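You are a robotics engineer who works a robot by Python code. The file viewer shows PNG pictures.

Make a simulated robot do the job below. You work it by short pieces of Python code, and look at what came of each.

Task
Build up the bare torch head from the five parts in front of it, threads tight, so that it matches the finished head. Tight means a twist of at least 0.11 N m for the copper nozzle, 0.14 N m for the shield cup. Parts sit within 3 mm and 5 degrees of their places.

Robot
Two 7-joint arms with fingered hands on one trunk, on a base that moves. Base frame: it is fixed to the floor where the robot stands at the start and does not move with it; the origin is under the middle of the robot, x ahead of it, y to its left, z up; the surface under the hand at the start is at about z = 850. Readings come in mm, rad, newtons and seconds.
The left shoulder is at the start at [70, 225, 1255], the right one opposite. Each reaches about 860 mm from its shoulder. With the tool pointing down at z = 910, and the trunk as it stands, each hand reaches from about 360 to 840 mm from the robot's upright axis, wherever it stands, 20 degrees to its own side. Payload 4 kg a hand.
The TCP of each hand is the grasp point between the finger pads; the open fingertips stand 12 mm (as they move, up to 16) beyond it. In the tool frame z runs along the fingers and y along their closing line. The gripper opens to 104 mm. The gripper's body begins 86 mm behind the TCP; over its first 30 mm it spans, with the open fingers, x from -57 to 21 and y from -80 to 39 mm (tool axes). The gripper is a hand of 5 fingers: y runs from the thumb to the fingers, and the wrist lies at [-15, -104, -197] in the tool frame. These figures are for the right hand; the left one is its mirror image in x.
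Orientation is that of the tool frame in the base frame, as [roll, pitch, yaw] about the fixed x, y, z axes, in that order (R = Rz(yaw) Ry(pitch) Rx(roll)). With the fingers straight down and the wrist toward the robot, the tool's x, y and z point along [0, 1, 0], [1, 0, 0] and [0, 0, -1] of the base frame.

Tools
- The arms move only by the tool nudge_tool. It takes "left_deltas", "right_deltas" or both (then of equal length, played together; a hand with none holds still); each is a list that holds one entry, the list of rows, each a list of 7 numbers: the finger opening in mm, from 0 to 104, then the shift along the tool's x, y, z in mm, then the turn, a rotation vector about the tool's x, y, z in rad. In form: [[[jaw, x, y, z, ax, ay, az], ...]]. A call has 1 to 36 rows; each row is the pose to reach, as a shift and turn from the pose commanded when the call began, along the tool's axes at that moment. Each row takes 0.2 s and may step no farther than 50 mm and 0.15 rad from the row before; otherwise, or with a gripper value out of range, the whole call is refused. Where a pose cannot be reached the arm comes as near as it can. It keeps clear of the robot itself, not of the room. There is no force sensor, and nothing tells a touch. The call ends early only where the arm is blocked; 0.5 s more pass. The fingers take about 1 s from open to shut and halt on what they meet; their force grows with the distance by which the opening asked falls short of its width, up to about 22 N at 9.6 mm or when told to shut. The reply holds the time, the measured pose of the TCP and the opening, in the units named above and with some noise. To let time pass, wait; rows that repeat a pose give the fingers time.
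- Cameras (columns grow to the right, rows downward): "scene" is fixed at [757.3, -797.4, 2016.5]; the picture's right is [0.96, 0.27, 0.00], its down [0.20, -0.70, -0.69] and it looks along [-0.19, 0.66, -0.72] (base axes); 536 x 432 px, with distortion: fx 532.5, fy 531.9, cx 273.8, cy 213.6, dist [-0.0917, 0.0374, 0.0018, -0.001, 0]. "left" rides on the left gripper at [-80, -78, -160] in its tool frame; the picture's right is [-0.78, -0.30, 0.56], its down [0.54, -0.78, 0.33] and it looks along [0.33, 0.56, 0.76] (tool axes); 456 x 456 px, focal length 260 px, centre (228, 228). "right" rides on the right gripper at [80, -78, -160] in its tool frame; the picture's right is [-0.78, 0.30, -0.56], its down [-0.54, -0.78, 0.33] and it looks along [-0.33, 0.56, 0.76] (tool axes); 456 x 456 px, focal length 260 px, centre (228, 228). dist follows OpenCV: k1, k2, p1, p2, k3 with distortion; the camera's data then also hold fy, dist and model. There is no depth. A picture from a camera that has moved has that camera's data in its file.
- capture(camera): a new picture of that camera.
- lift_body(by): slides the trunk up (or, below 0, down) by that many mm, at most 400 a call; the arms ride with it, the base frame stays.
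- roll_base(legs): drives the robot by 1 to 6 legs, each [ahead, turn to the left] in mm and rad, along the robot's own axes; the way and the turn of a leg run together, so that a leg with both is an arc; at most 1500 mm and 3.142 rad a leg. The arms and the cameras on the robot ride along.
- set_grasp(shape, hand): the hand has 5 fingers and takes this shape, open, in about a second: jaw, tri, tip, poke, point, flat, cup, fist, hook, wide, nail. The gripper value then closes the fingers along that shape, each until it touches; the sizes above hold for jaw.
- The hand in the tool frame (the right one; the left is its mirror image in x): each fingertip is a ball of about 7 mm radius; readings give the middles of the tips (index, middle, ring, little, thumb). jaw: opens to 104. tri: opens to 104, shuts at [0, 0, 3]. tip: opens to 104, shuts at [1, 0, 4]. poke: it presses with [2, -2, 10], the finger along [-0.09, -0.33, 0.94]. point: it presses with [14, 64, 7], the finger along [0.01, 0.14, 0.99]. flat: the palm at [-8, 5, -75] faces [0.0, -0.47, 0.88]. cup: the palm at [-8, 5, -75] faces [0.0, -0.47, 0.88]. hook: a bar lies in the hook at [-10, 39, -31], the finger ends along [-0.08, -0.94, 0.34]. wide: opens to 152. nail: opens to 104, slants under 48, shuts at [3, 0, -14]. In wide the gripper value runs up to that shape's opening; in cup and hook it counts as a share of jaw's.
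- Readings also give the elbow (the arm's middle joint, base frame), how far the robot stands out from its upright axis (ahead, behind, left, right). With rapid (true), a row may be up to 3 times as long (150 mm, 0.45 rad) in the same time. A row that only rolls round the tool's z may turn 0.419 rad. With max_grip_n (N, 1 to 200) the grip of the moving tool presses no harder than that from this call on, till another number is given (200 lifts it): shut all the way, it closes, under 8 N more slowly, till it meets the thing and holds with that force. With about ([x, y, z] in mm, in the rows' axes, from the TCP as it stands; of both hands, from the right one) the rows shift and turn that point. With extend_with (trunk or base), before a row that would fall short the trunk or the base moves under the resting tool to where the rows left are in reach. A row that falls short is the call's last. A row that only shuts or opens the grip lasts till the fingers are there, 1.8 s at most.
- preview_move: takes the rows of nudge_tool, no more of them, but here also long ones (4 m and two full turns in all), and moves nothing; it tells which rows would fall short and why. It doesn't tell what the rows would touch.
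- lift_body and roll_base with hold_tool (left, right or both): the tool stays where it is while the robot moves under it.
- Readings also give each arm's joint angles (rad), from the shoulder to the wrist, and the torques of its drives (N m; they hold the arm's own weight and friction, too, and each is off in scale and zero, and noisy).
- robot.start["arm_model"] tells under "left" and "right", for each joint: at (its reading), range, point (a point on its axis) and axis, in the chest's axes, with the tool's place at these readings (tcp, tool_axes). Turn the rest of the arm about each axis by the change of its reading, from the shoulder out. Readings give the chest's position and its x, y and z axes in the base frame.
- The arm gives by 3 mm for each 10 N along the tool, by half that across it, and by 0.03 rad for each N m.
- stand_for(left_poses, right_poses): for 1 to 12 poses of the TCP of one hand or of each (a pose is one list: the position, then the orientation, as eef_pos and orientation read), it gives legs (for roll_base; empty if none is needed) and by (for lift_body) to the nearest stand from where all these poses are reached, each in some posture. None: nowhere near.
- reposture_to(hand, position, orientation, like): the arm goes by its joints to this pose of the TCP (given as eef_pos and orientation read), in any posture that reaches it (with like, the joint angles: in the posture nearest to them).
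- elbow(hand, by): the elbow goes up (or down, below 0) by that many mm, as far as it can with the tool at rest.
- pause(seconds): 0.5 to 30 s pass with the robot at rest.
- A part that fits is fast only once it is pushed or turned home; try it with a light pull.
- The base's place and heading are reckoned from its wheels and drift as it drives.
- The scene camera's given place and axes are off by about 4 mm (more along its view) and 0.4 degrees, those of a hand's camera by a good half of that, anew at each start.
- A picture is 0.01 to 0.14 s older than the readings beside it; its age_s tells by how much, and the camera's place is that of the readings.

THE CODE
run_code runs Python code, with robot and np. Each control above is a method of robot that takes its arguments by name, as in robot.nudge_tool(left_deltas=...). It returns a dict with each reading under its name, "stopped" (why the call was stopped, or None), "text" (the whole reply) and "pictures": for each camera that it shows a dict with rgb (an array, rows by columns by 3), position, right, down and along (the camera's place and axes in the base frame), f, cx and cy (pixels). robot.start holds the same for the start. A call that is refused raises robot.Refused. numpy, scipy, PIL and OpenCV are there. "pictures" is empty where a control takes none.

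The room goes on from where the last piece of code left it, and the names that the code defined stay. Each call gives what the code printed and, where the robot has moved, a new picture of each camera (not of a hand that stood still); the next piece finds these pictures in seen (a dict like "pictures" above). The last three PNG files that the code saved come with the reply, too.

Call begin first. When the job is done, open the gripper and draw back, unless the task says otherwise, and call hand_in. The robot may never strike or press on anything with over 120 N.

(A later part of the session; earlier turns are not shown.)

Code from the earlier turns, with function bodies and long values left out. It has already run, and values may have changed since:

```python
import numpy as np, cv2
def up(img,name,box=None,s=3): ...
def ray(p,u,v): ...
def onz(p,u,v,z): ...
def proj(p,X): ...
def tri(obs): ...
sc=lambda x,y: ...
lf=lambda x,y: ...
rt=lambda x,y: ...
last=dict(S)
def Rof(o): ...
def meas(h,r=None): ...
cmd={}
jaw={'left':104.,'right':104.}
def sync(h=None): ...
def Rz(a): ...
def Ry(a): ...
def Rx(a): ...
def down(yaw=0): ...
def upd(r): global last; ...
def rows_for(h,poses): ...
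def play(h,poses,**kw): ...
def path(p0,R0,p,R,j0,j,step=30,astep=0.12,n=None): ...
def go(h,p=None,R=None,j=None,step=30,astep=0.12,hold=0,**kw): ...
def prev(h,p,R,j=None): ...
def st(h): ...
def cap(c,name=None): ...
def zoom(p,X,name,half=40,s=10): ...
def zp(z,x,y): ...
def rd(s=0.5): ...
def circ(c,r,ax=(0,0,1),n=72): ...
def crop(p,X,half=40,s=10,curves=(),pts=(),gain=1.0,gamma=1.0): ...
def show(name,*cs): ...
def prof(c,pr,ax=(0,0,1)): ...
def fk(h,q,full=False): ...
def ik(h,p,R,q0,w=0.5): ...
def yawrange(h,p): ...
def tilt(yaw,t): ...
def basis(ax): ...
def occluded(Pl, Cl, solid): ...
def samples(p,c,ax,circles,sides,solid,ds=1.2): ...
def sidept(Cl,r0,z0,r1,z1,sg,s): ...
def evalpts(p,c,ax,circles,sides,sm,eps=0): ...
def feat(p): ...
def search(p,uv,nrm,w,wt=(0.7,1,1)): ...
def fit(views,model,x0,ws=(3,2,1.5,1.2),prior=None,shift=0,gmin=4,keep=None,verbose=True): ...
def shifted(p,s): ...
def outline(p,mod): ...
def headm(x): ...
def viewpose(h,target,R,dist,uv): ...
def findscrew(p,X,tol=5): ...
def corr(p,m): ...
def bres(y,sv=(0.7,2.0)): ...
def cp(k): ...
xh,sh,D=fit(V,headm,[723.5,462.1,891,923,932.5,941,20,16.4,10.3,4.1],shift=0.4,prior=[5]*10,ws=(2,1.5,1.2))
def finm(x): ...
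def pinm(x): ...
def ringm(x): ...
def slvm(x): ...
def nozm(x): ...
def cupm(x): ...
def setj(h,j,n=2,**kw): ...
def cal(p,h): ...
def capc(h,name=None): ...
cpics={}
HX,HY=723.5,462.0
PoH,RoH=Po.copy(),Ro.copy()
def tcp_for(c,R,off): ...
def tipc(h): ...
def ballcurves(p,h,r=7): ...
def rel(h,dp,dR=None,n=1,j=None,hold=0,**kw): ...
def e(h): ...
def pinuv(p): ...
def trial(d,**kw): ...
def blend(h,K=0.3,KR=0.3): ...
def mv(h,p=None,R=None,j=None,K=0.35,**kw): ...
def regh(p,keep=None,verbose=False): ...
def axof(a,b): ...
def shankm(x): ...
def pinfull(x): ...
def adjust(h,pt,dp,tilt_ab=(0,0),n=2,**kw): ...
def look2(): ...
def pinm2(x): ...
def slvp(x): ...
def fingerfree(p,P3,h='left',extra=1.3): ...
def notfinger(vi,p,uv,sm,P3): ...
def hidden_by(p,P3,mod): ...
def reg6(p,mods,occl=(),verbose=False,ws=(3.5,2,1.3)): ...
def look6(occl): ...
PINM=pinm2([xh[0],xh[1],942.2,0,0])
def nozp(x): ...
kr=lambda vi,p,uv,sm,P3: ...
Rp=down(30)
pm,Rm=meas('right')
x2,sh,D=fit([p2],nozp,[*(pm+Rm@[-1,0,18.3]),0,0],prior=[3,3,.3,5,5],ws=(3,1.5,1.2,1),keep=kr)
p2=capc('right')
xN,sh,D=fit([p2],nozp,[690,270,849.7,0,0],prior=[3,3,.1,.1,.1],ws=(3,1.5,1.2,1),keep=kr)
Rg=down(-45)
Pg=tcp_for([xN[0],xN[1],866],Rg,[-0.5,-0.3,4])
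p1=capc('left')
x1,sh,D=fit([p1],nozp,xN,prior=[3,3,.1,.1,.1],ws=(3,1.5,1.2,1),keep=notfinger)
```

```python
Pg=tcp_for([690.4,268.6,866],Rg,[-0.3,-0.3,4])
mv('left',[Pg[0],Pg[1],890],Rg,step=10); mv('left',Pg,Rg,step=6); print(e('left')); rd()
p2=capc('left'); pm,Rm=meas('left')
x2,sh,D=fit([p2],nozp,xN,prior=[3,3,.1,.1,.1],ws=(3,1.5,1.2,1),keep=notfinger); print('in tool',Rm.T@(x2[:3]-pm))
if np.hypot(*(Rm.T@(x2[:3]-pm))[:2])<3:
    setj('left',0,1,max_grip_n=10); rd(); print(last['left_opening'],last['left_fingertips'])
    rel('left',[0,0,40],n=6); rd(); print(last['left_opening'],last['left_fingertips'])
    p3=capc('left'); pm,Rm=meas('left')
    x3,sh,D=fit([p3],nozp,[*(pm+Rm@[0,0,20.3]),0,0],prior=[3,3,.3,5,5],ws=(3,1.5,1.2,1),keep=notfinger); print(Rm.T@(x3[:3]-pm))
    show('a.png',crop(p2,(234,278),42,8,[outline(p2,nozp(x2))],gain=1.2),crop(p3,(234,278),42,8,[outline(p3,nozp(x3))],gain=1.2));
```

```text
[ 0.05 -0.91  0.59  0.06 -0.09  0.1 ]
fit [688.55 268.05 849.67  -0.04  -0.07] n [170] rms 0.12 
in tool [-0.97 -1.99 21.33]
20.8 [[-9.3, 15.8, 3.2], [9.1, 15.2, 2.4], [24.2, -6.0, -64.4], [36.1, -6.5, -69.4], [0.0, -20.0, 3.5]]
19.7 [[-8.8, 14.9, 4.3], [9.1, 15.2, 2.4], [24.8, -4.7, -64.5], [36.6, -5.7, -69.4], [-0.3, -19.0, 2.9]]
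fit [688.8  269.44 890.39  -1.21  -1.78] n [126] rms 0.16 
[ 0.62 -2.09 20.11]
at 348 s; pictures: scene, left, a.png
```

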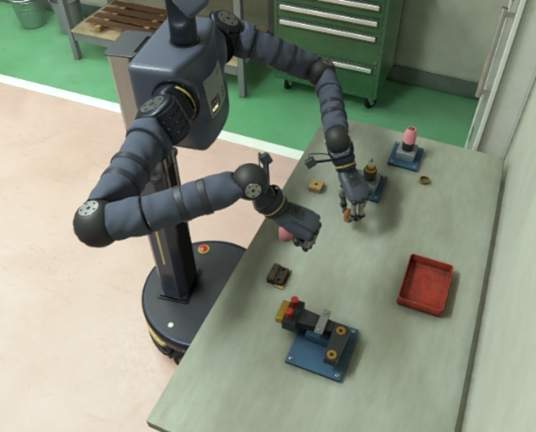

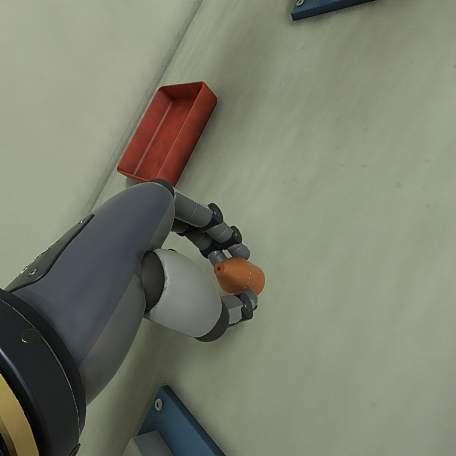

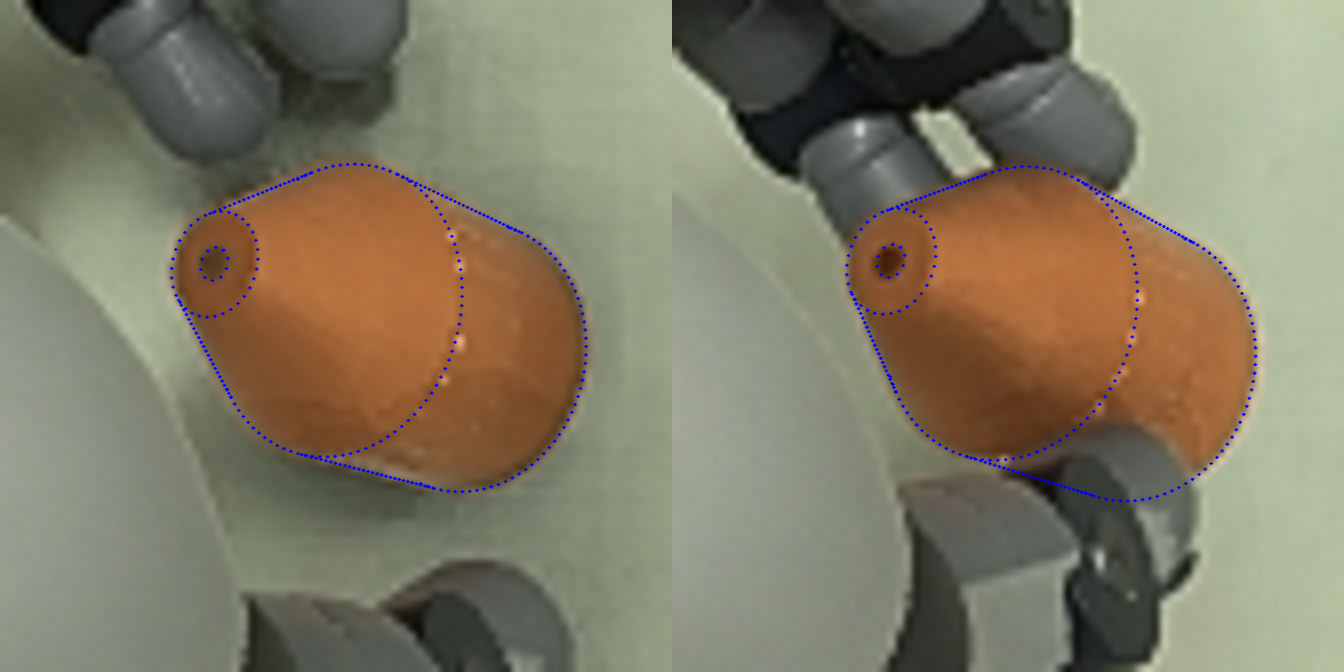

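```python
mv('left',[690,270,1060],Rg,step=25)
mv('left',[HX,HY,1095],Rg,step=30)
mv('right',[720,200,1100],tilt(30,25))
mv('right',PoH+[0,-40,30],RoH); mv('right',PoH+[0,0,-5],RoH); rd()
pr0=capc('right')
mv('left',[HX+0.5,HY-1.5,1030],Rg,step=20)
mv('left',[HX+0.5,HY-1.5,997],Rg,step=8)
SLV=slvp([xh[0],xh[1],942.1,0,0])
x0=[HX,HY,977,0,0]
ql,qr=look6([nozp(x0),SLV,PINM])
x2,sh,D=fit([ql,qr],nozp,x0,prior=[5,5,5,10,10],ws=(4,2,1.5,1.2,1),keep=notfinger)
print(x2[:2]-xh[:2])
show('a.png',crop(pr0,[HX,HY,1080],40,6,gain=1.3),*[crop(p,[HX,HY,982],48,5,[outline(p,nozp(x2))],gain=1.1) for p in (ql,qr)]);
```

```text
fit [723.61 459.98 976.16  -0.08  -1.5 ] n [125, 137] rms 0.24 
[ 0.08 -2.02]
at 361 s; pictures: scene, right, left, a.png
```

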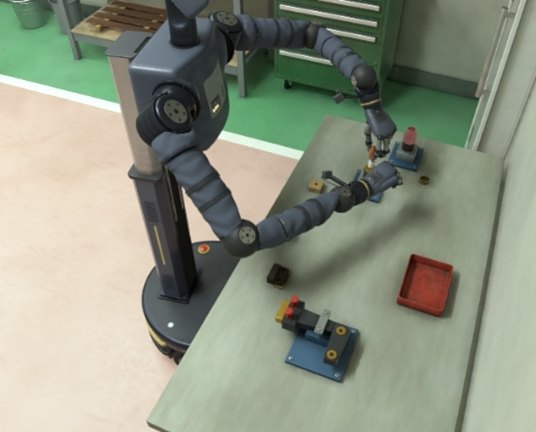

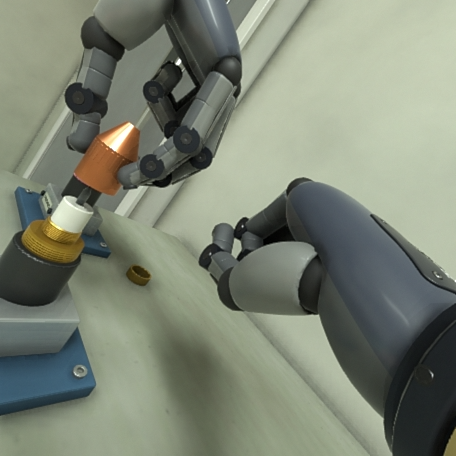

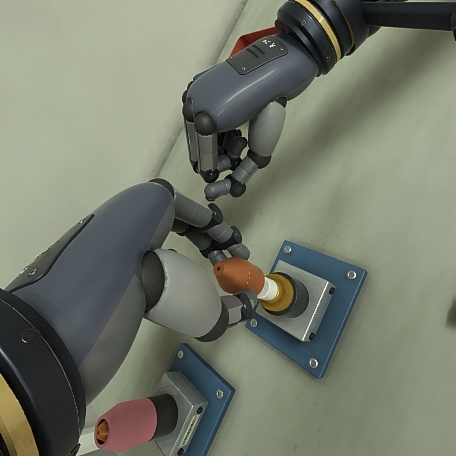

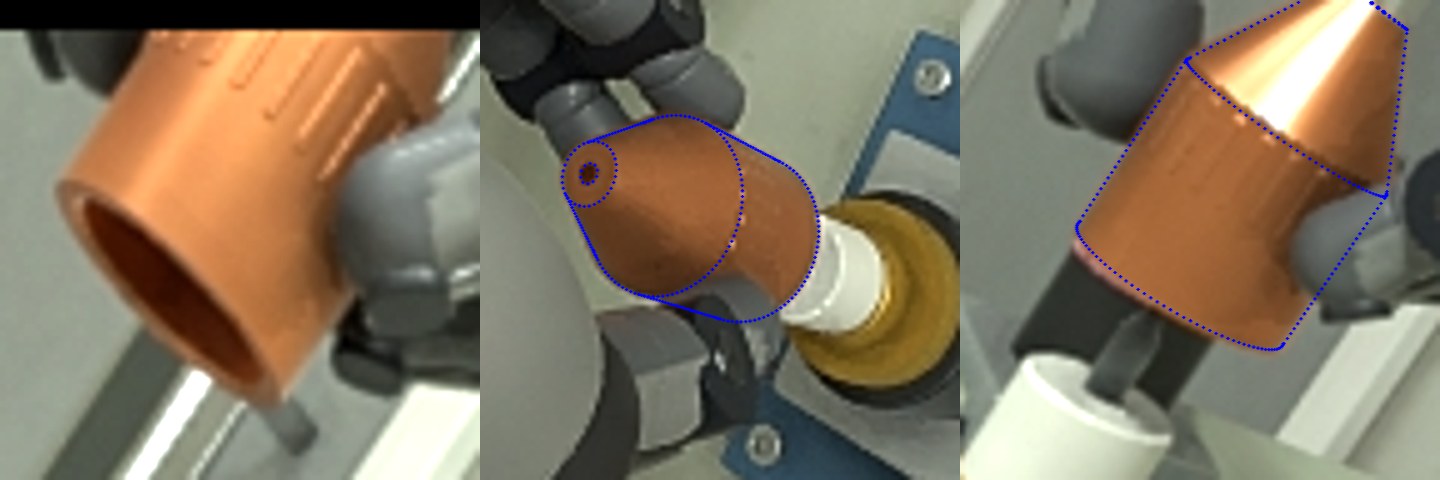

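```python
adjust('left',x2[:3],[-0.1,2.0,-15],(x2[3],x2[4]),n=5)
def nozp(x):
    Ro,h1,h2,Rt=13.25,24.6,43.4,4.45
    return [x[0],x[1],x[2]],axof(x[3],x[4]),[(Ro,0),(Ro,h1),(Rt,h2),(1.4,h2)],[((Ro,0),(Ro,h1)),((Ro,h1),(Rt,h2))],[(Ro,0),(Ro,h1),(Rt,h2)]
def measure(model,z,occ=(),name='a.png',zc=None,half=44,s=8,ws=(3,2,1.5,1.2,1),x0=None):
    x0=[xh[0],xh[1],z,0,0] if x0 is None else x0
    ql,qr=look6([model(x0)]+list(occ))
    x,sh,D=fit([ql,qr],model,x0,prior=[5,5,5,10,10],ws=ws,keep=notfinger)
    print('off',x[:2]-xh[:2],'z %.2f'%x[2],'tilt',x[3:5],'e',e('left'),'open',last['left_opening'])
    if name: show(name,*[crop(p,[HX,HY,zc or z+10],half,s,[outline(p,model(x))],gain=1.1) for p in (ql,qr)])
    return x,ql,qr
x2,ql,qr=measure(nozp,961,[SLV,PINM])
```

```text
fit [723.18 462.85 959.57  -0.62  -0.05] n [125, 132] rms 0.23 
off [-0.34  0.84] z 959.57 tilt [-0.62 -0.05] e [-0.47  0.23 -0.97 -0.16  0.02 -0.19] open 19.8
at 363 s; pictures: scene, left, a.png
```

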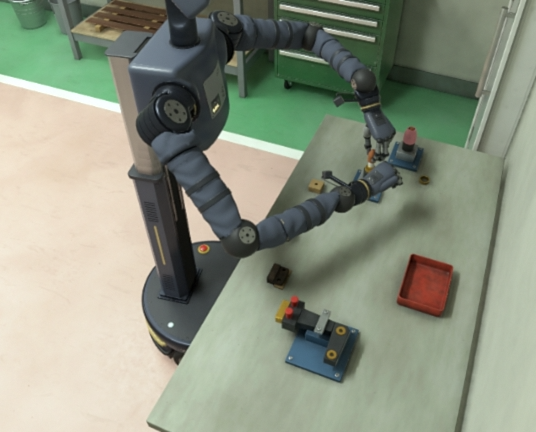

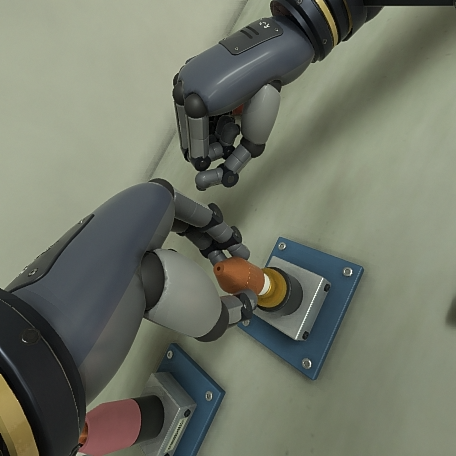

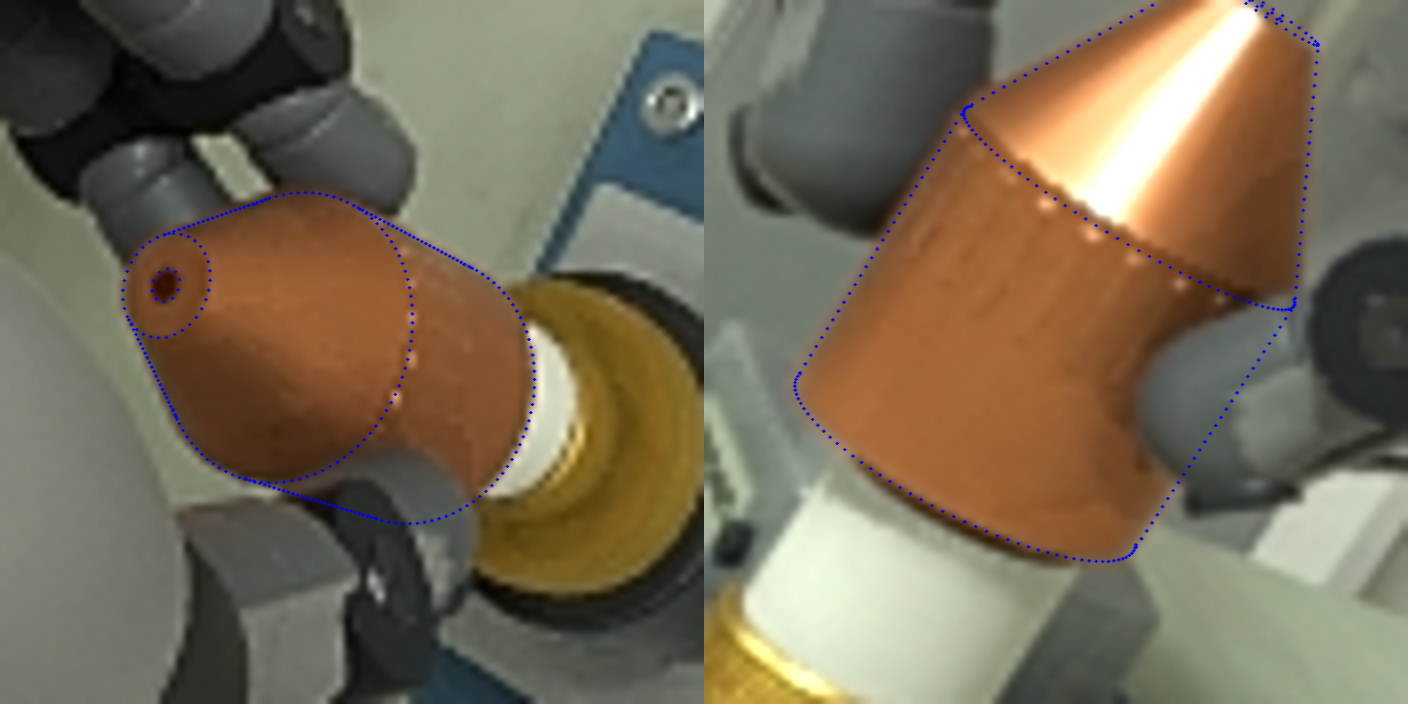

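```python
rel('left',[0.25,-0.6,-1.5],n=1)
rel('left',[0,0,-14.5],n=7)
x2,ql,qr=measure(nozp,944,[SLV,PINM])
```

```text
fit [723.63 462.13 943.86  -1.05   0.37] n [126, 133] rms 0.20 
off [0.11 0.13] z 943.86 tilt [-1.05  0.37] e [ 0.48 -0.97  0.53 -0.16  0.02 -0.19] open 19.5
at 365 s; pictures: scene, left, a.png
```

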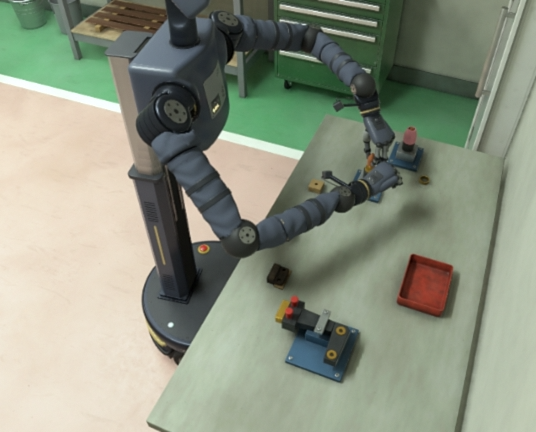

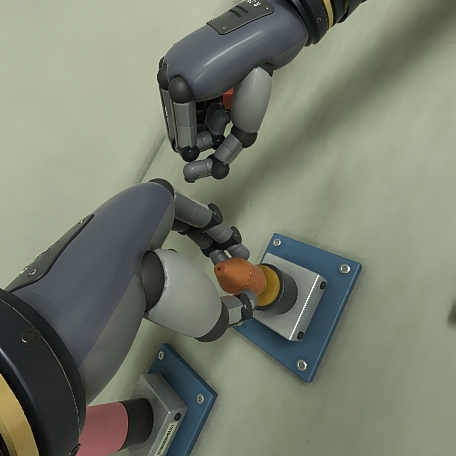

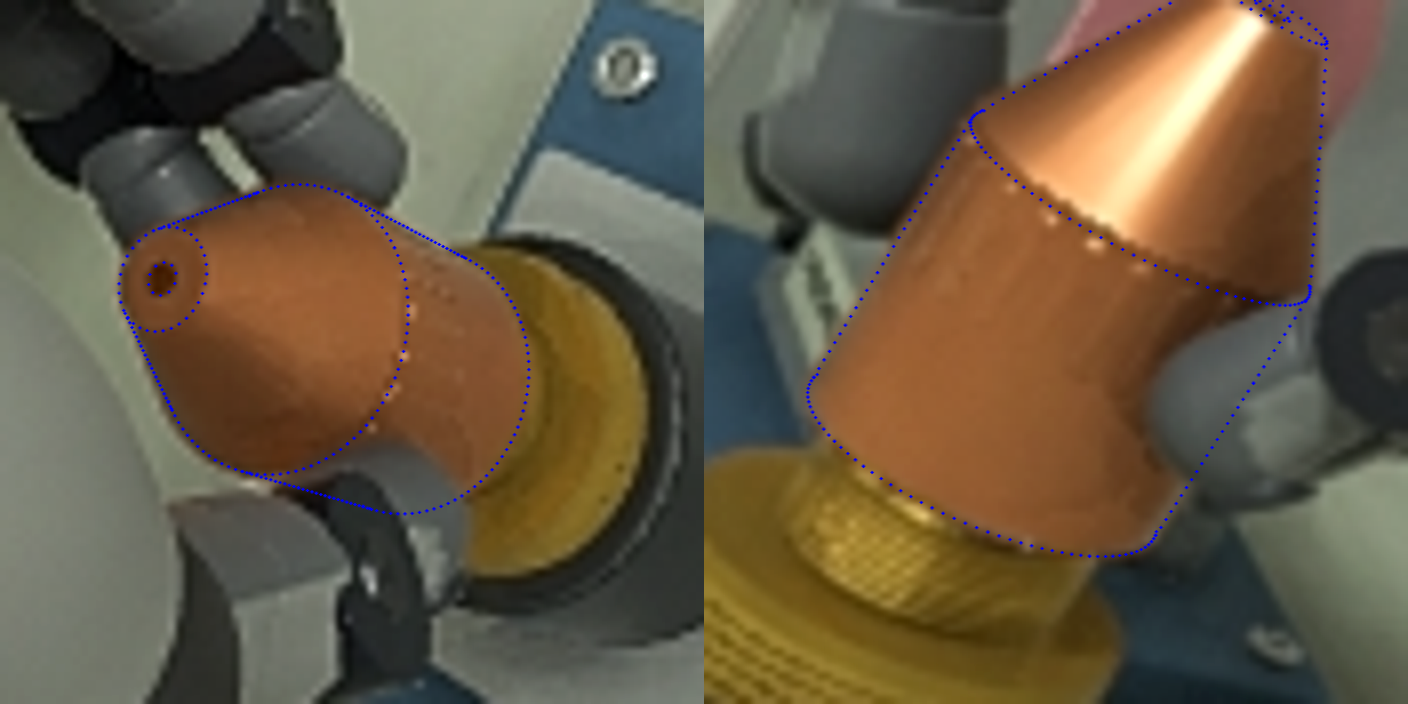

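```python
adjust('left',x2[:3],[0,0,-2.5],(-0.8,0.2),n=2,)
x2,ql,qr=measure(nozp,941.5,[SLV,PINM],None); zc=[cmd['left'][0][2]]
for i in range(3):
    zprev=x2[2]
    rel('left',[0,0,-2],n=2)
    x2,ql,qr=measure(nozp,zprev-1,[SLV,PINM],'a.png'); print(cmd['left'][0])
    if zprev-x2[2]<0.8: break
```

```text
fit [723.62 462.42 941.25   0.02   0.19] n [128, 134] rms 0.20 
off [0.09 0.41] z 941.25 tilt [0.02 0.19] e [ 0.27  1.11 -0.35  0.13  0.11 -0.27] open 19.5
fit [723.69 462.28 938.65   0.75   0.47] n [126, 137] rms 0.21 
off [0.16 0.27] z 938.65 tilt [0.75 0.47] e [ 0.27  0.21 -2.25  0.05  0.19 -0.27] open 19.5
[724.63 461.49 961.45]
fit [722.87 462.11 936.97   0.3    0.11] n [133, 136] rms 0.20 
off [-0.65  0.11] z 936.97 tilt [0.3  0.11] e [-0.83  0.01 -0.55  0.13  0.11 -0.27] open 19.5
[724.63 461.49 959.45]
fit [723.23 461.78 936.16  -0.2    0.23] n [128, 136] rms 0.20 
off [-0.3  -0.22] z 936.16 tilt [-0.2   0.23] e [-0.83 -0.19  0.15 -0.12 -0.05 -0.2 ] open 20.0
[724.63 461.49 957.45]
at 370 s; pictures: scene, left, a.png
```

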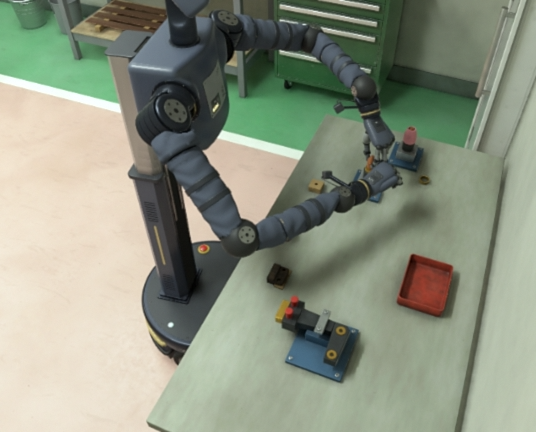

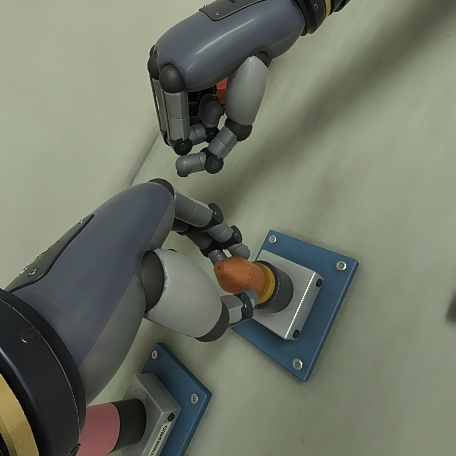

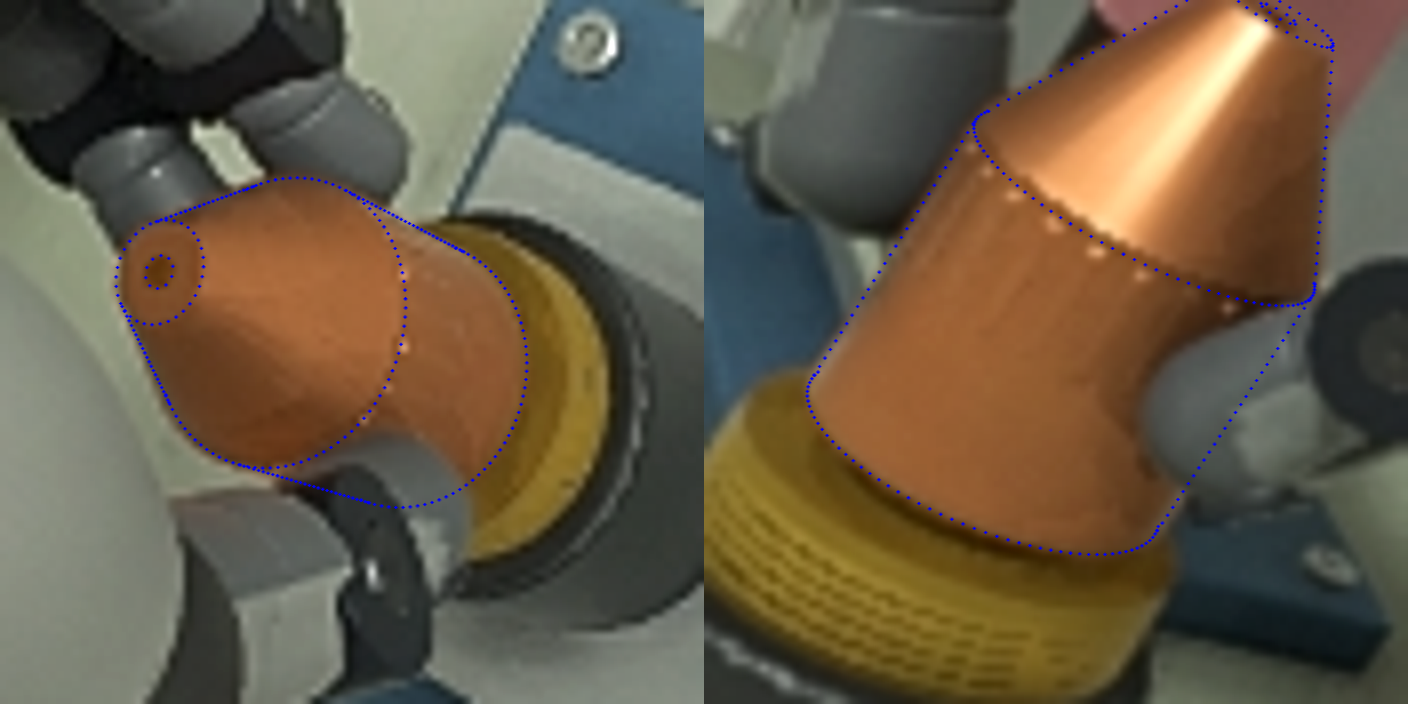

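```python
rel('left',[0.2,0,-1.5],n=2)
x2,ql,qr=measure(nozp,936,[SLV,PINM],None); print(cmd['left'][0],last['left_joint torques'])
def twist_poses(h,c,deg,dz=0,stepdeg=6,j=None):
    p,R=cmd[h]; n=max(1,int(np.ceil(abs(deg)/stepdeg))); c=np.array([c[0],c[1],p[2]])
    return [(c+Rz(deg*k/n)@(p-c)+[0,0,dz*k/n],Rz(deg*k/n)@R,jaw[h] if j is None else j) for k in range(1,n+1)]
for d in (-60,-80,70,90):
    print(d,robot.preview_move(left_deltas=[rows_for('left',twist_poses('left',xh[:2],d))])['text'][:260].split('\n')[0])
```

```text
fit [723.17 461.72 936.16  -0.09   0.33] n [119, 132] rms 0.19 
off [-0.35 -0.29] z 936.16 tilt [-0.09  0.33] e [-1.13 -1.39  1.85 -0.2  -0.13 -0.2 ] open 19.4
[724.83 461.49 955.95] [14.47, 2.9, 5.51, 2.04, -0.09, -0.31, 0.14]
-60 every row is in reach
-80 every row is in reach
70 every row is in reach
90 every row is in reach
at 371 s; pictures: scene
```

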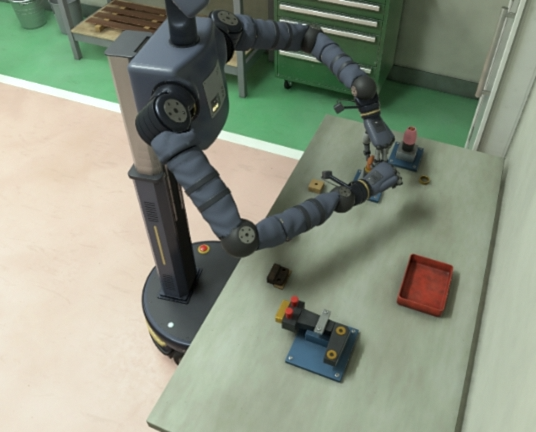

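```python
PoS=PoH+[-15,-38,-5]
mv('right',PoS,RoH)
x2,ql,qr=measure(nozp,936,[SLV,PINM],None)
CC=xh[:2]+np.array([0.6,0.4])
def twist(deg,dz=0,stepdeg=6,**kw):
    ps=twist_poses('left',CC,deg,dz,stepdeg); return play('left',ps,**kw)
def yawof(R): return np.degrees(np.arctan2(R[1,1],R[0,1]))
twist(-65,-0.3)
x2,ql,qr=measure(nozp,936,[SLV,PINM],'a.png'); print(yawof(cmd['left'][1]),last['left_joint angles'],last['left_joint torques'],last['left_fingertips'])
```

```text
fit [723.43 461.69 936.    -0.39   0.45] n [118, 134] rms 0.20 
off [-0.1  -0.31] z 936.00 tilt [-0.39  0.45] e [-1.13 -1.39  1.95 -0.12 -0.05 -0.2 ] open 19.1
fit [723.3  461.23 935.86   0.28   1.24] n [119, 44] rms 0.16 
off [-0.23 -0.77] z 935.86 tilt [0.28 1.24] e [ 0.11 -1.19  1.85 -0.28  0.09 -0.06] open 19.4
-110.09324002757208 [1.194, 0.483, -1.243, 1.131, 1.859, -1.447, -1.393] [18.26, 1.09, 4.96, 2.11, 0.32, -0.57, 0.16] [[-8.7, 14.6, 3.8], [9.1, 15.4, 3.3], [24.8, -4.7, -64.5], [36.6, -5.7, -69.4], [-0.2, -18.5, 2.6]]
at 375 s; pictures: scene, right, left, a.png
```

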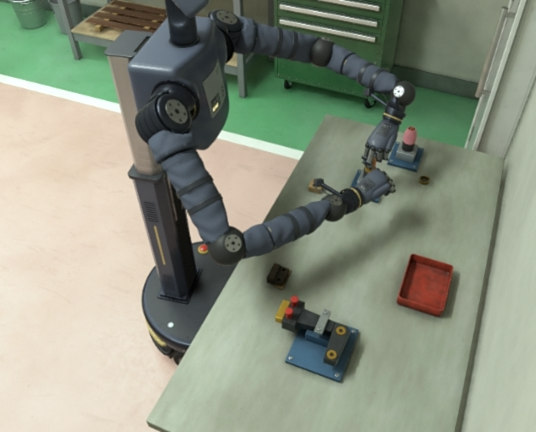

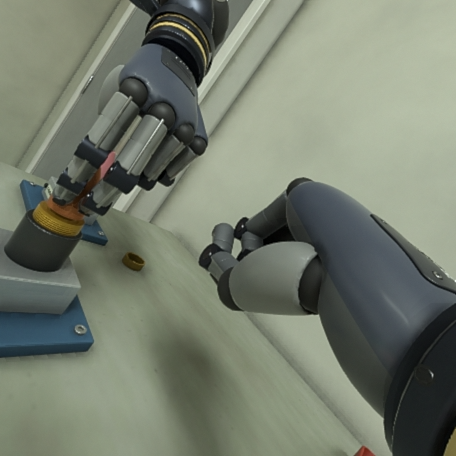

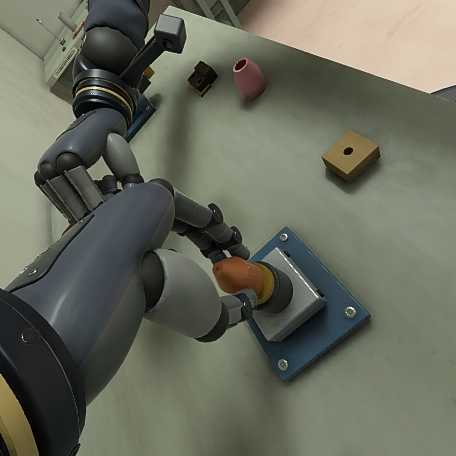

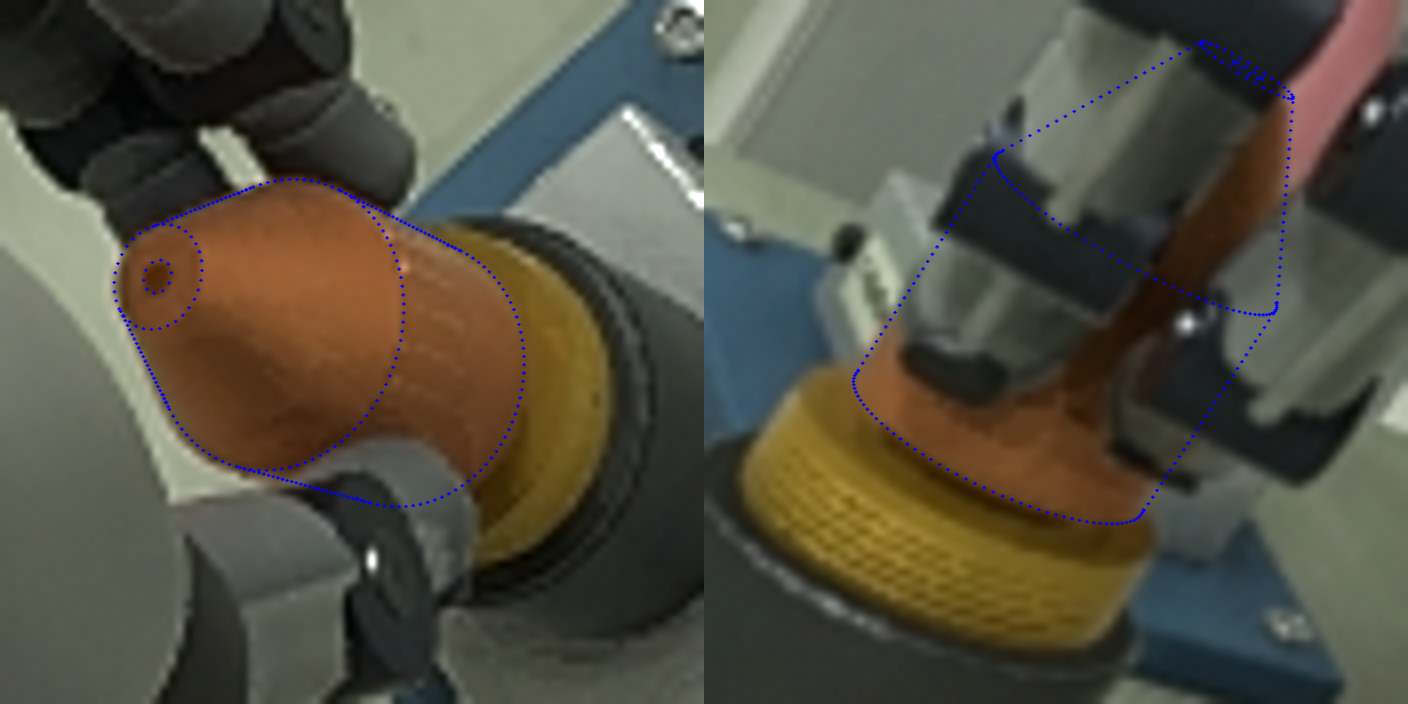

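```python
def gpose(yaw,zb,off):
    R=down(yaw); return np.array([CC[0],CC[1],zb])-R@np.array(off,float),R
def back_to(yaw,zb,off,j):
    """open, then swing round the axis to this yaw, upright"""
    p,R=cmd['left']; y0=yawof(R); n=max(1,int(np.ceil(abs(yaw-y0)/7.5)))
    return play('left',[(*gpose(y0+(yaw-y0)*k/n,zb,off),j) for k in range(1,n+1)])
def fwd(y0,y1,z0,z1,off,sd=6,**kw):
    n=max(1,int(np.ceil(abs(y1-y0)/sd)))
    return play('left',[(*gpose(y0+(y1-y0)*k/n,z0+(z1-z0)*k/n,off),0) for k in range(0,n+1)],**kw)
NOFF=[0.0,-1.4,20.5]
setj('left',44,3); print(last['left_opening'])
back_to(-45,936,NOFF,44)
x2,ql,qr=measure(nozp,936,[SLV,PINM],'a.png'); zn_hist=[(65,x2[2])]
pm,Rm=meas('left'); print('in tool',Rm.T@(x2[:3]-pm),Rm.T@(x2[:3]-cmd['left'][0]))
```

```text
43.9
fit [723.58 462.13 935.82  -0.35  -0.14] n [170, 161] rms 0.21 
off [0.06 0.12] z 935.82 tilt [-0.35 -0.14] e [-0.22  1.18 -0.5  -0.55  0.02 -0.25] open 43.9
in tool [-1.13 -0.73 20.19] [-0.44 -1.72 20.67]
at 380 s; pictures: scene, left, a.png
```

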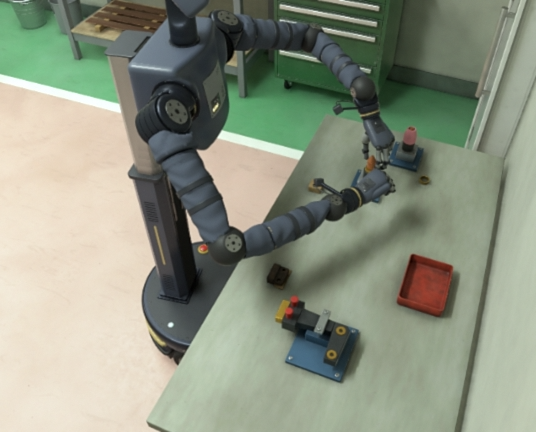

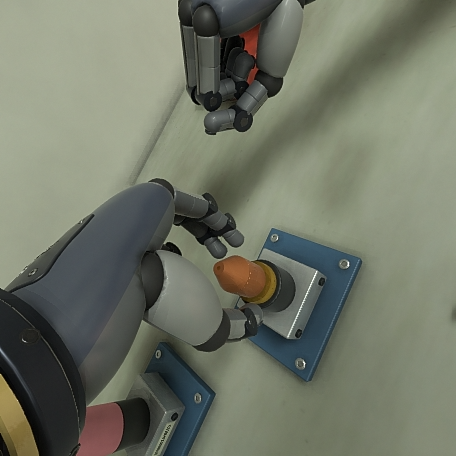

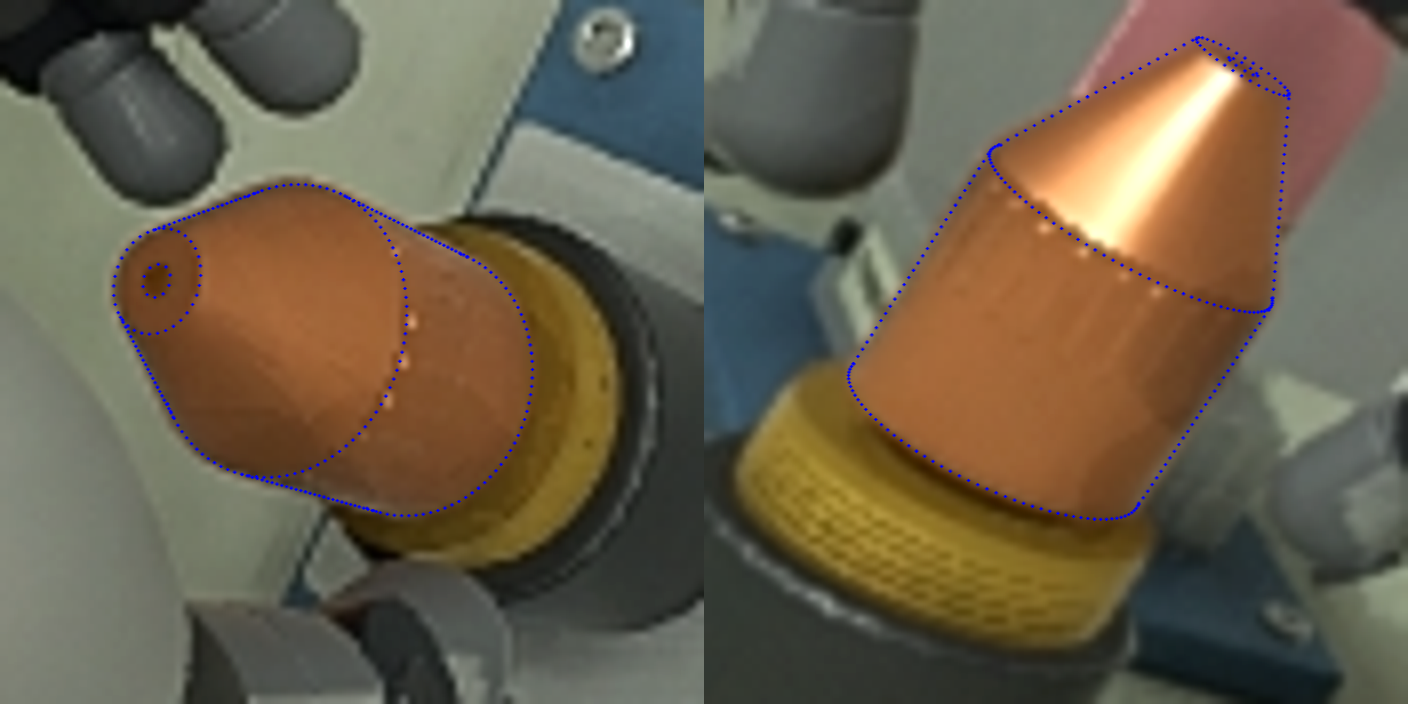

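```python
def stroke(zb,off,jo,grip,y0=10,y1=-110,press=1.0,drop=0.6,sd=6):
    back_to(y0,zb,off,jo)
    setj('left',0,1,max_grip_n=grip); o=last['left_opening']; ft=np.array(last['left_fingertips'])[[0,1,4]]
    r=fwd(y0,y1,zb-press,zb-press-drop,off,sd)
    print(' open',o,'->',last['left_opening'],'e',e('left'),'tq',last['left_joint torques'],'tips',np.array(last['left_fingertips'])[[0,1,4]].ravel())
    setj('left',jo,3)
    back_to(-45,zb-drop,off,jo)
for i in range(2):
    stroke(x2[2],NOFF,44,10)
    x2,ql,qr=measure(nozp,x2[2]-0.5,[SLV,PINM],'a.png'); zn_hist.append((zn_hist[-1][0]+120,x2[2]))
print(zn_hist)
```

```text
open 18.6 -> 17.3 e [ 0.15 -2.99  1.98 -0.34  0.    0.  ] tq [18.31, 1.73, 5.1, 1.89, 0.34, -0.58, 0.16] tips [ -9.1  13.3   5.6   9.4  14.5   3.7   1.2 -19.7   3.3]
fit [723.51 462.09 935.6   -0.44  -0.17] n [171, 162] rms 0.20 
off [-0.01  0.08] z 935.60 tilt [-0.44 -0.17] e [-0.32 -0.22 -0.22 -0.35  0.06 -0.25] open 42.9
 open 20.7 -> 19.1 e [ 0.25 -0.69  0.1  -0.17  0.12 -0.11] tq [19.95, 1.95, 6.27, 1.51, 0.29, -0.4, 0.07] tips [ -8.9  14.5   3.8   9.   14.8   3.8   1.4 -18.4   3. ]
fit [723.49 462.04 935.27  -0.32  -0.12] n [173, 162] rms 0.21 
off [-0.04  0.03] z 935.27 tilt [-0.32 -0.12] e [-1.02 -0.42 -0.2  -0.43  0.14 -0.19] open 44.4
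[(65, np.float64(935.8187486624271)), (185, np.float64(935.5984478555865)), (305, np.float64(935.2694306442203))]
at 405 s; pictures: scene, a.png
```

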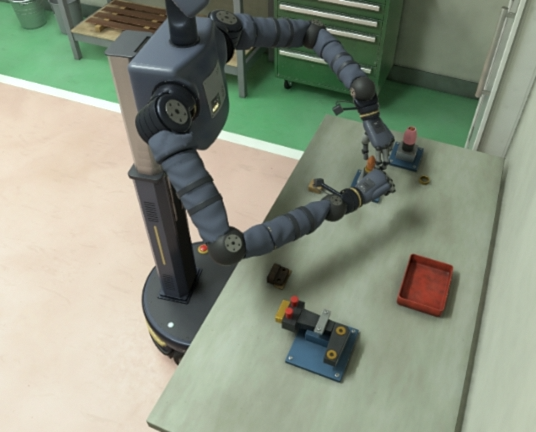

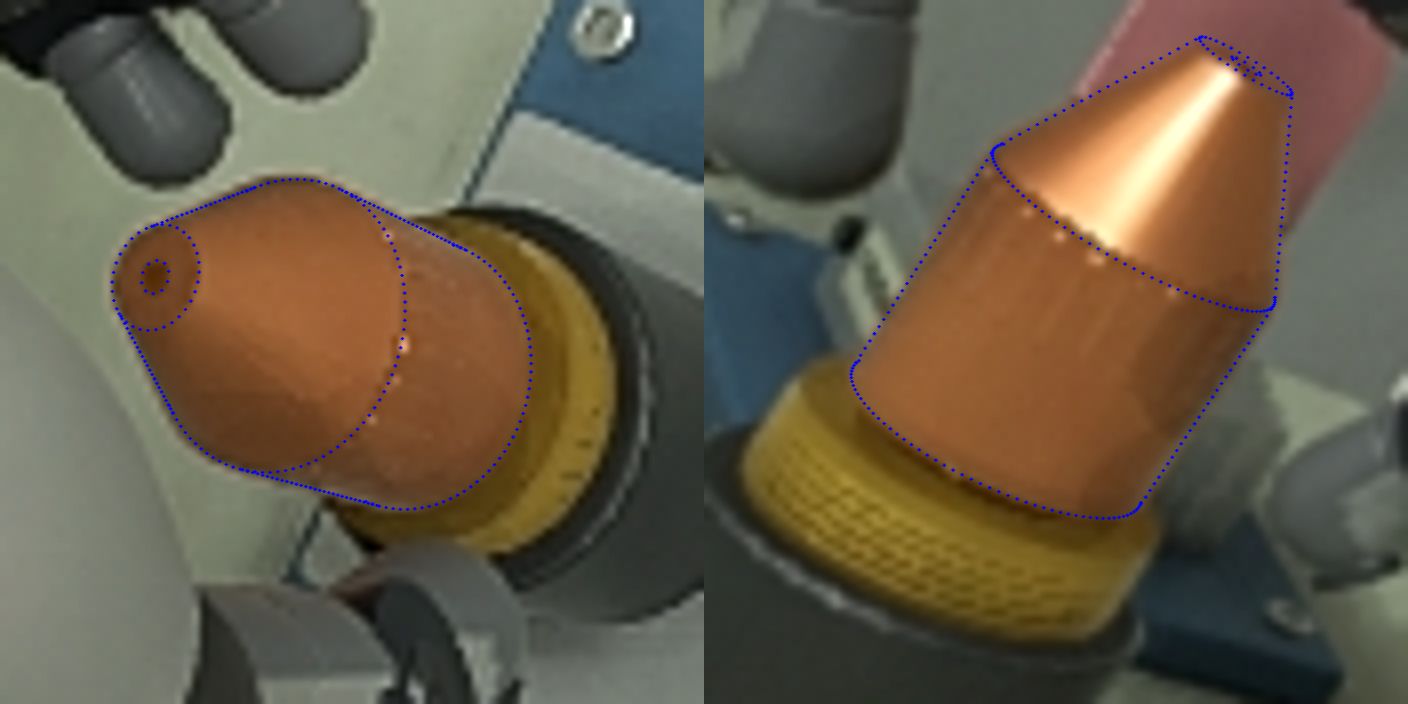

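```python
for i in range(5):
    zp_=x2[2]
    stroke(x2[2],NOFF,44,10,press=0.6,drop=0.33)
    x2,ql,qr=measure(nozp,x2[2]-0.3,[SLV,PINM],'a.png'); zn_hist.append((zn_hist[-1][0]+120,round(float(x2[2]),2)))
    if zp_-x2[2]<0.1: break
print(zn_hist)
```

```text
open 19.5 -> 16.6 e [ 0.75 -1.99 -0.24 -0.81  0.05  0.  ] tq [19.14, 2.75, 5.66, 1.1, -0.11, -0.39, 0.04] tips [ -9.5  13.1   3.5   9.4  12.6   3.9   0.  -20.5   3. ]
fit [723.45 461.81 935.03  -0.49   0.19] n [167, 160] rms 0.20 
off [-0.08 -0.2 ] z 935.03 tilt [-0.49  0.19] e [-0.52  0.78 -0.04  0.02 -0.06  0.09] open 45.4
 open 20.9 -> 19.4 e [ 0.05 -1.79 -0.1  -0.05 -0.04 -0.23] tq [19.47, 1.92, 6.84, 1.21, 0.45, -0.47, 0.1] tips [ -9.1  14.9   4.3   8.9  14.    3.7   1.  -20.2   3.5]
fit [723.5  462.   934.75  -0.36  -0.07] n [170, 162] rms 0.21 
off [-0.03 -0.01] z 934.75 tilt [-0.36 -0.07] e [-0.72 -0.52 -0.5  -0.27  0.06 -0.08] open 44.7
 open 22.5 -> 19.7 e [-0.25 -1.69  0.38 -0.45 -0.14 -0.11] tq [19.79, 1.58, 5.7, 1.41, 0.35, -0.51, 0.18] tips [ -8.1  15.4   3.4   9.1  14.    3.9   0.1 -20.2   2.4]
fit [723.49 462.02 934.25  -0.29   0.01] n [173, 161] rms 0.20 
off [-0.04  0.02] z 934.25 tilt [-0.29  0.01] e [ 0.78  0.48 -0.02 -0.19 -0.1  -0.19] open 43.1
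 open 18.9 -> 16.0 e [-0.55 -1.89 -0.92 -0.03  0.01 -0.23] tq [19.02, 0.88, 5.88, 1.41, 0.48, -0.27, 0.12] tips [ -9.2  13.7   3.7   9.5  13.8   4.9  -0.1 -18.    2.4]
fit [723.43 461.86 933.99  -0.35   0.1 ] n [176, 159] rms 0.20 
off [-0.1  -0.15] z 933.99 tilt [-0.35  0.1 ] e [-0.72  0.08 -0.32 -0.27  0.14 -0.14] open 43.2
 open 17.8 -> 16.2 e [-0.45 -1.19  1.04 -0.37  0.08 -0.11] tq [18.77, 1.43, 5.36, 0.97, 0.29, -0.91, 0.23] tips [ -8.6  14.3   4.7   9.1  14.2   4.2   2.1 -19.7   3.1]
fit [723.5  462.05 933.55  -0.23   0.01] n [172, 164] rms 0.21 
off [-0.02  0.05] z 933.55 tilt [-0.23  0.01] e [-0.72 -0.42 -0.36 -0.15  0.02 -0.14] open 44.3
[(65, np.float64(935.8187486624271)), (185, np.float64(935.5984478555865)), (305, np.float64(935.2694306442203)), (425, 935.03), (545, 934.75), (665, 934.25), (785, 933.99), (905, 933.55)]
at 469 s; pictures: scene, a.png
```

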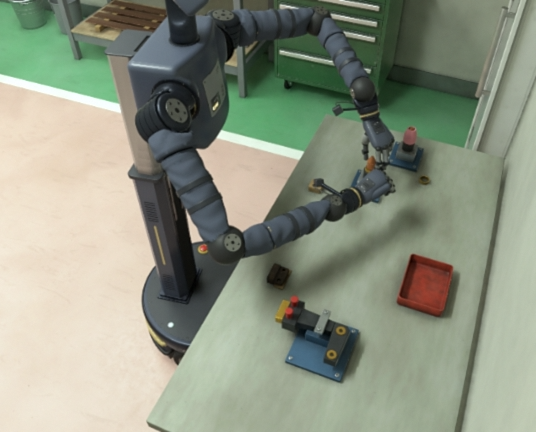

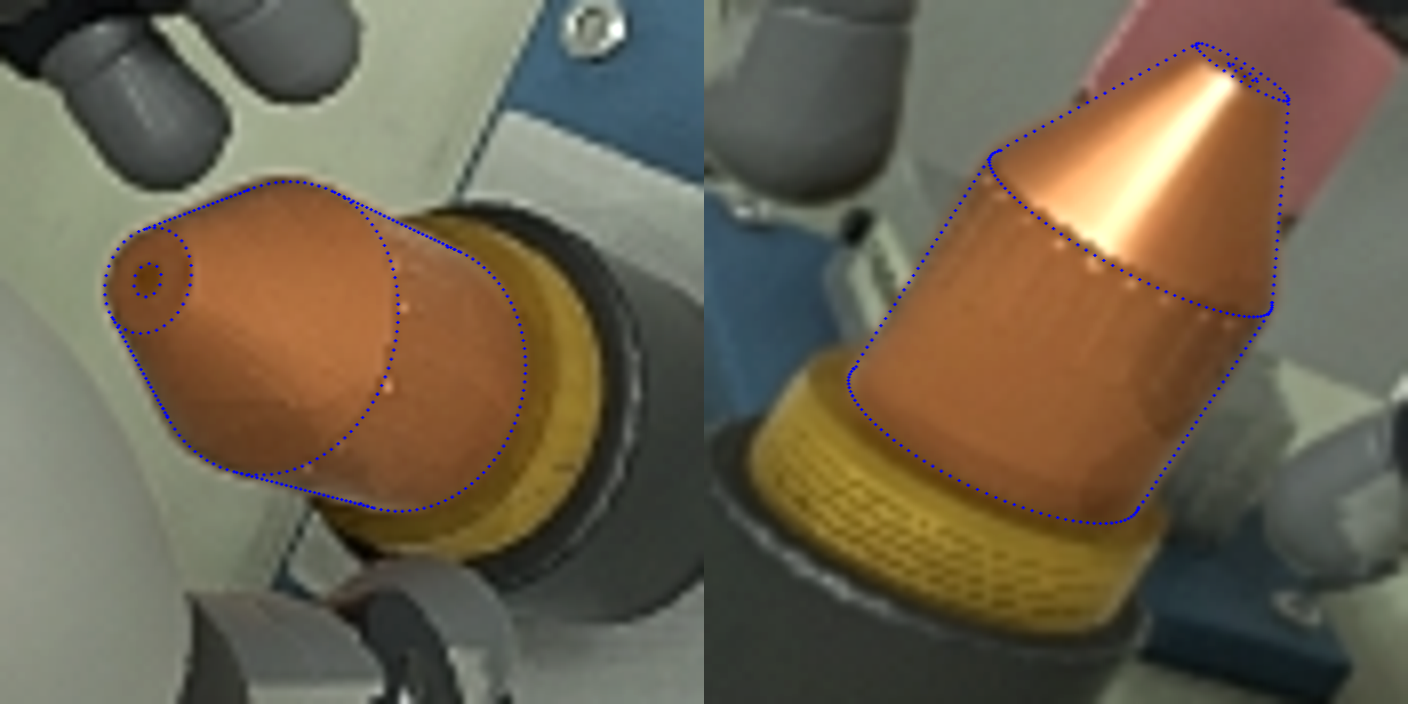

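```python
for i in range(4):
    zp_=x2[2]
    stroke(x2[2],NOFF,44,10,press=0.5,drop=0.3)
    x2,ql,qr=measure(nozp,x2[2]-0.2,[SLV,PINM],'a.png'); zn_hist.append((zn_hist[-1][0]+120,round(float(x2[2]),2)))
    cpics['nz%d'%len(zn_hist)]=qr
    if zp_-x2[2]<0.1: break
print(zn_hist[-6:])
```

```text
open 20.2 -> 17.9 e [-0.55 -0.89 -0.45 -0.12  0.1  -0.17] tq [19.48, 1.62, 5.82, 0.96, 0.33, -0.84, 0.17] tips [ -9.1  13.7   3.3   8.7  12.9   4.    1.4 -19.6   2.5]
fit [723.45 461.95 933.15  -0.26  -0.06] n [173, 159] rms 0.21 
off [-0.07 -0.06] z 933.15 tilt [-0.26 -0.06] e [ 0.48  0.18  1.15 -0.27  0.14  0.15] open 43.1
 open 17.7 -> 16.0 e [ 3.95 -3.49 -0.65 -0.64 -0.32  0.57] tq [17.05, 0.49, 5.37, 3.18, 1.53, -2.28, 0.4] tips [ -7.5  16.3   5.5   9.6  11.2   2.5   0.8 -20.1   3. ]
fit [723.51 462.06 932.95  -0.35  -0.11] n [171, 162] rms 0.21 
off [-0.02  0.05] z 932.95 tilt [-0.35 -0.11] e [ 0.28 -0.52 -0.65  0.06  0.06  0.03] open 45.0
 open 19.5 -> 18.5 e [ 0.15 -2.39  1.35 -0.29 -0.2   0.12] tq [18.24, 0.93, 5.82, 0.93, 0.46, -0.91, 0.15] tips [ -8.4  13.3   4.7   8.5  14.8   3.6  -1.7 -20.2   2.8]
fit [723.49 462.1  932.94  -0.24  -0.13] n [173, 166] rms 0.21 
off [-0.03  0.09] z 932.94 tilt [-0.24 -0.13] e [-0.12  0.58 -0.95 -0.11  0.06  0.09] open 44.2
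[(665, 934.25), (785, 933.99), (905, 933.55), (1025, 933.15), (1145, 932.95), (1265, 932.94)]
at 507 s; pictures: scene, a.png
```

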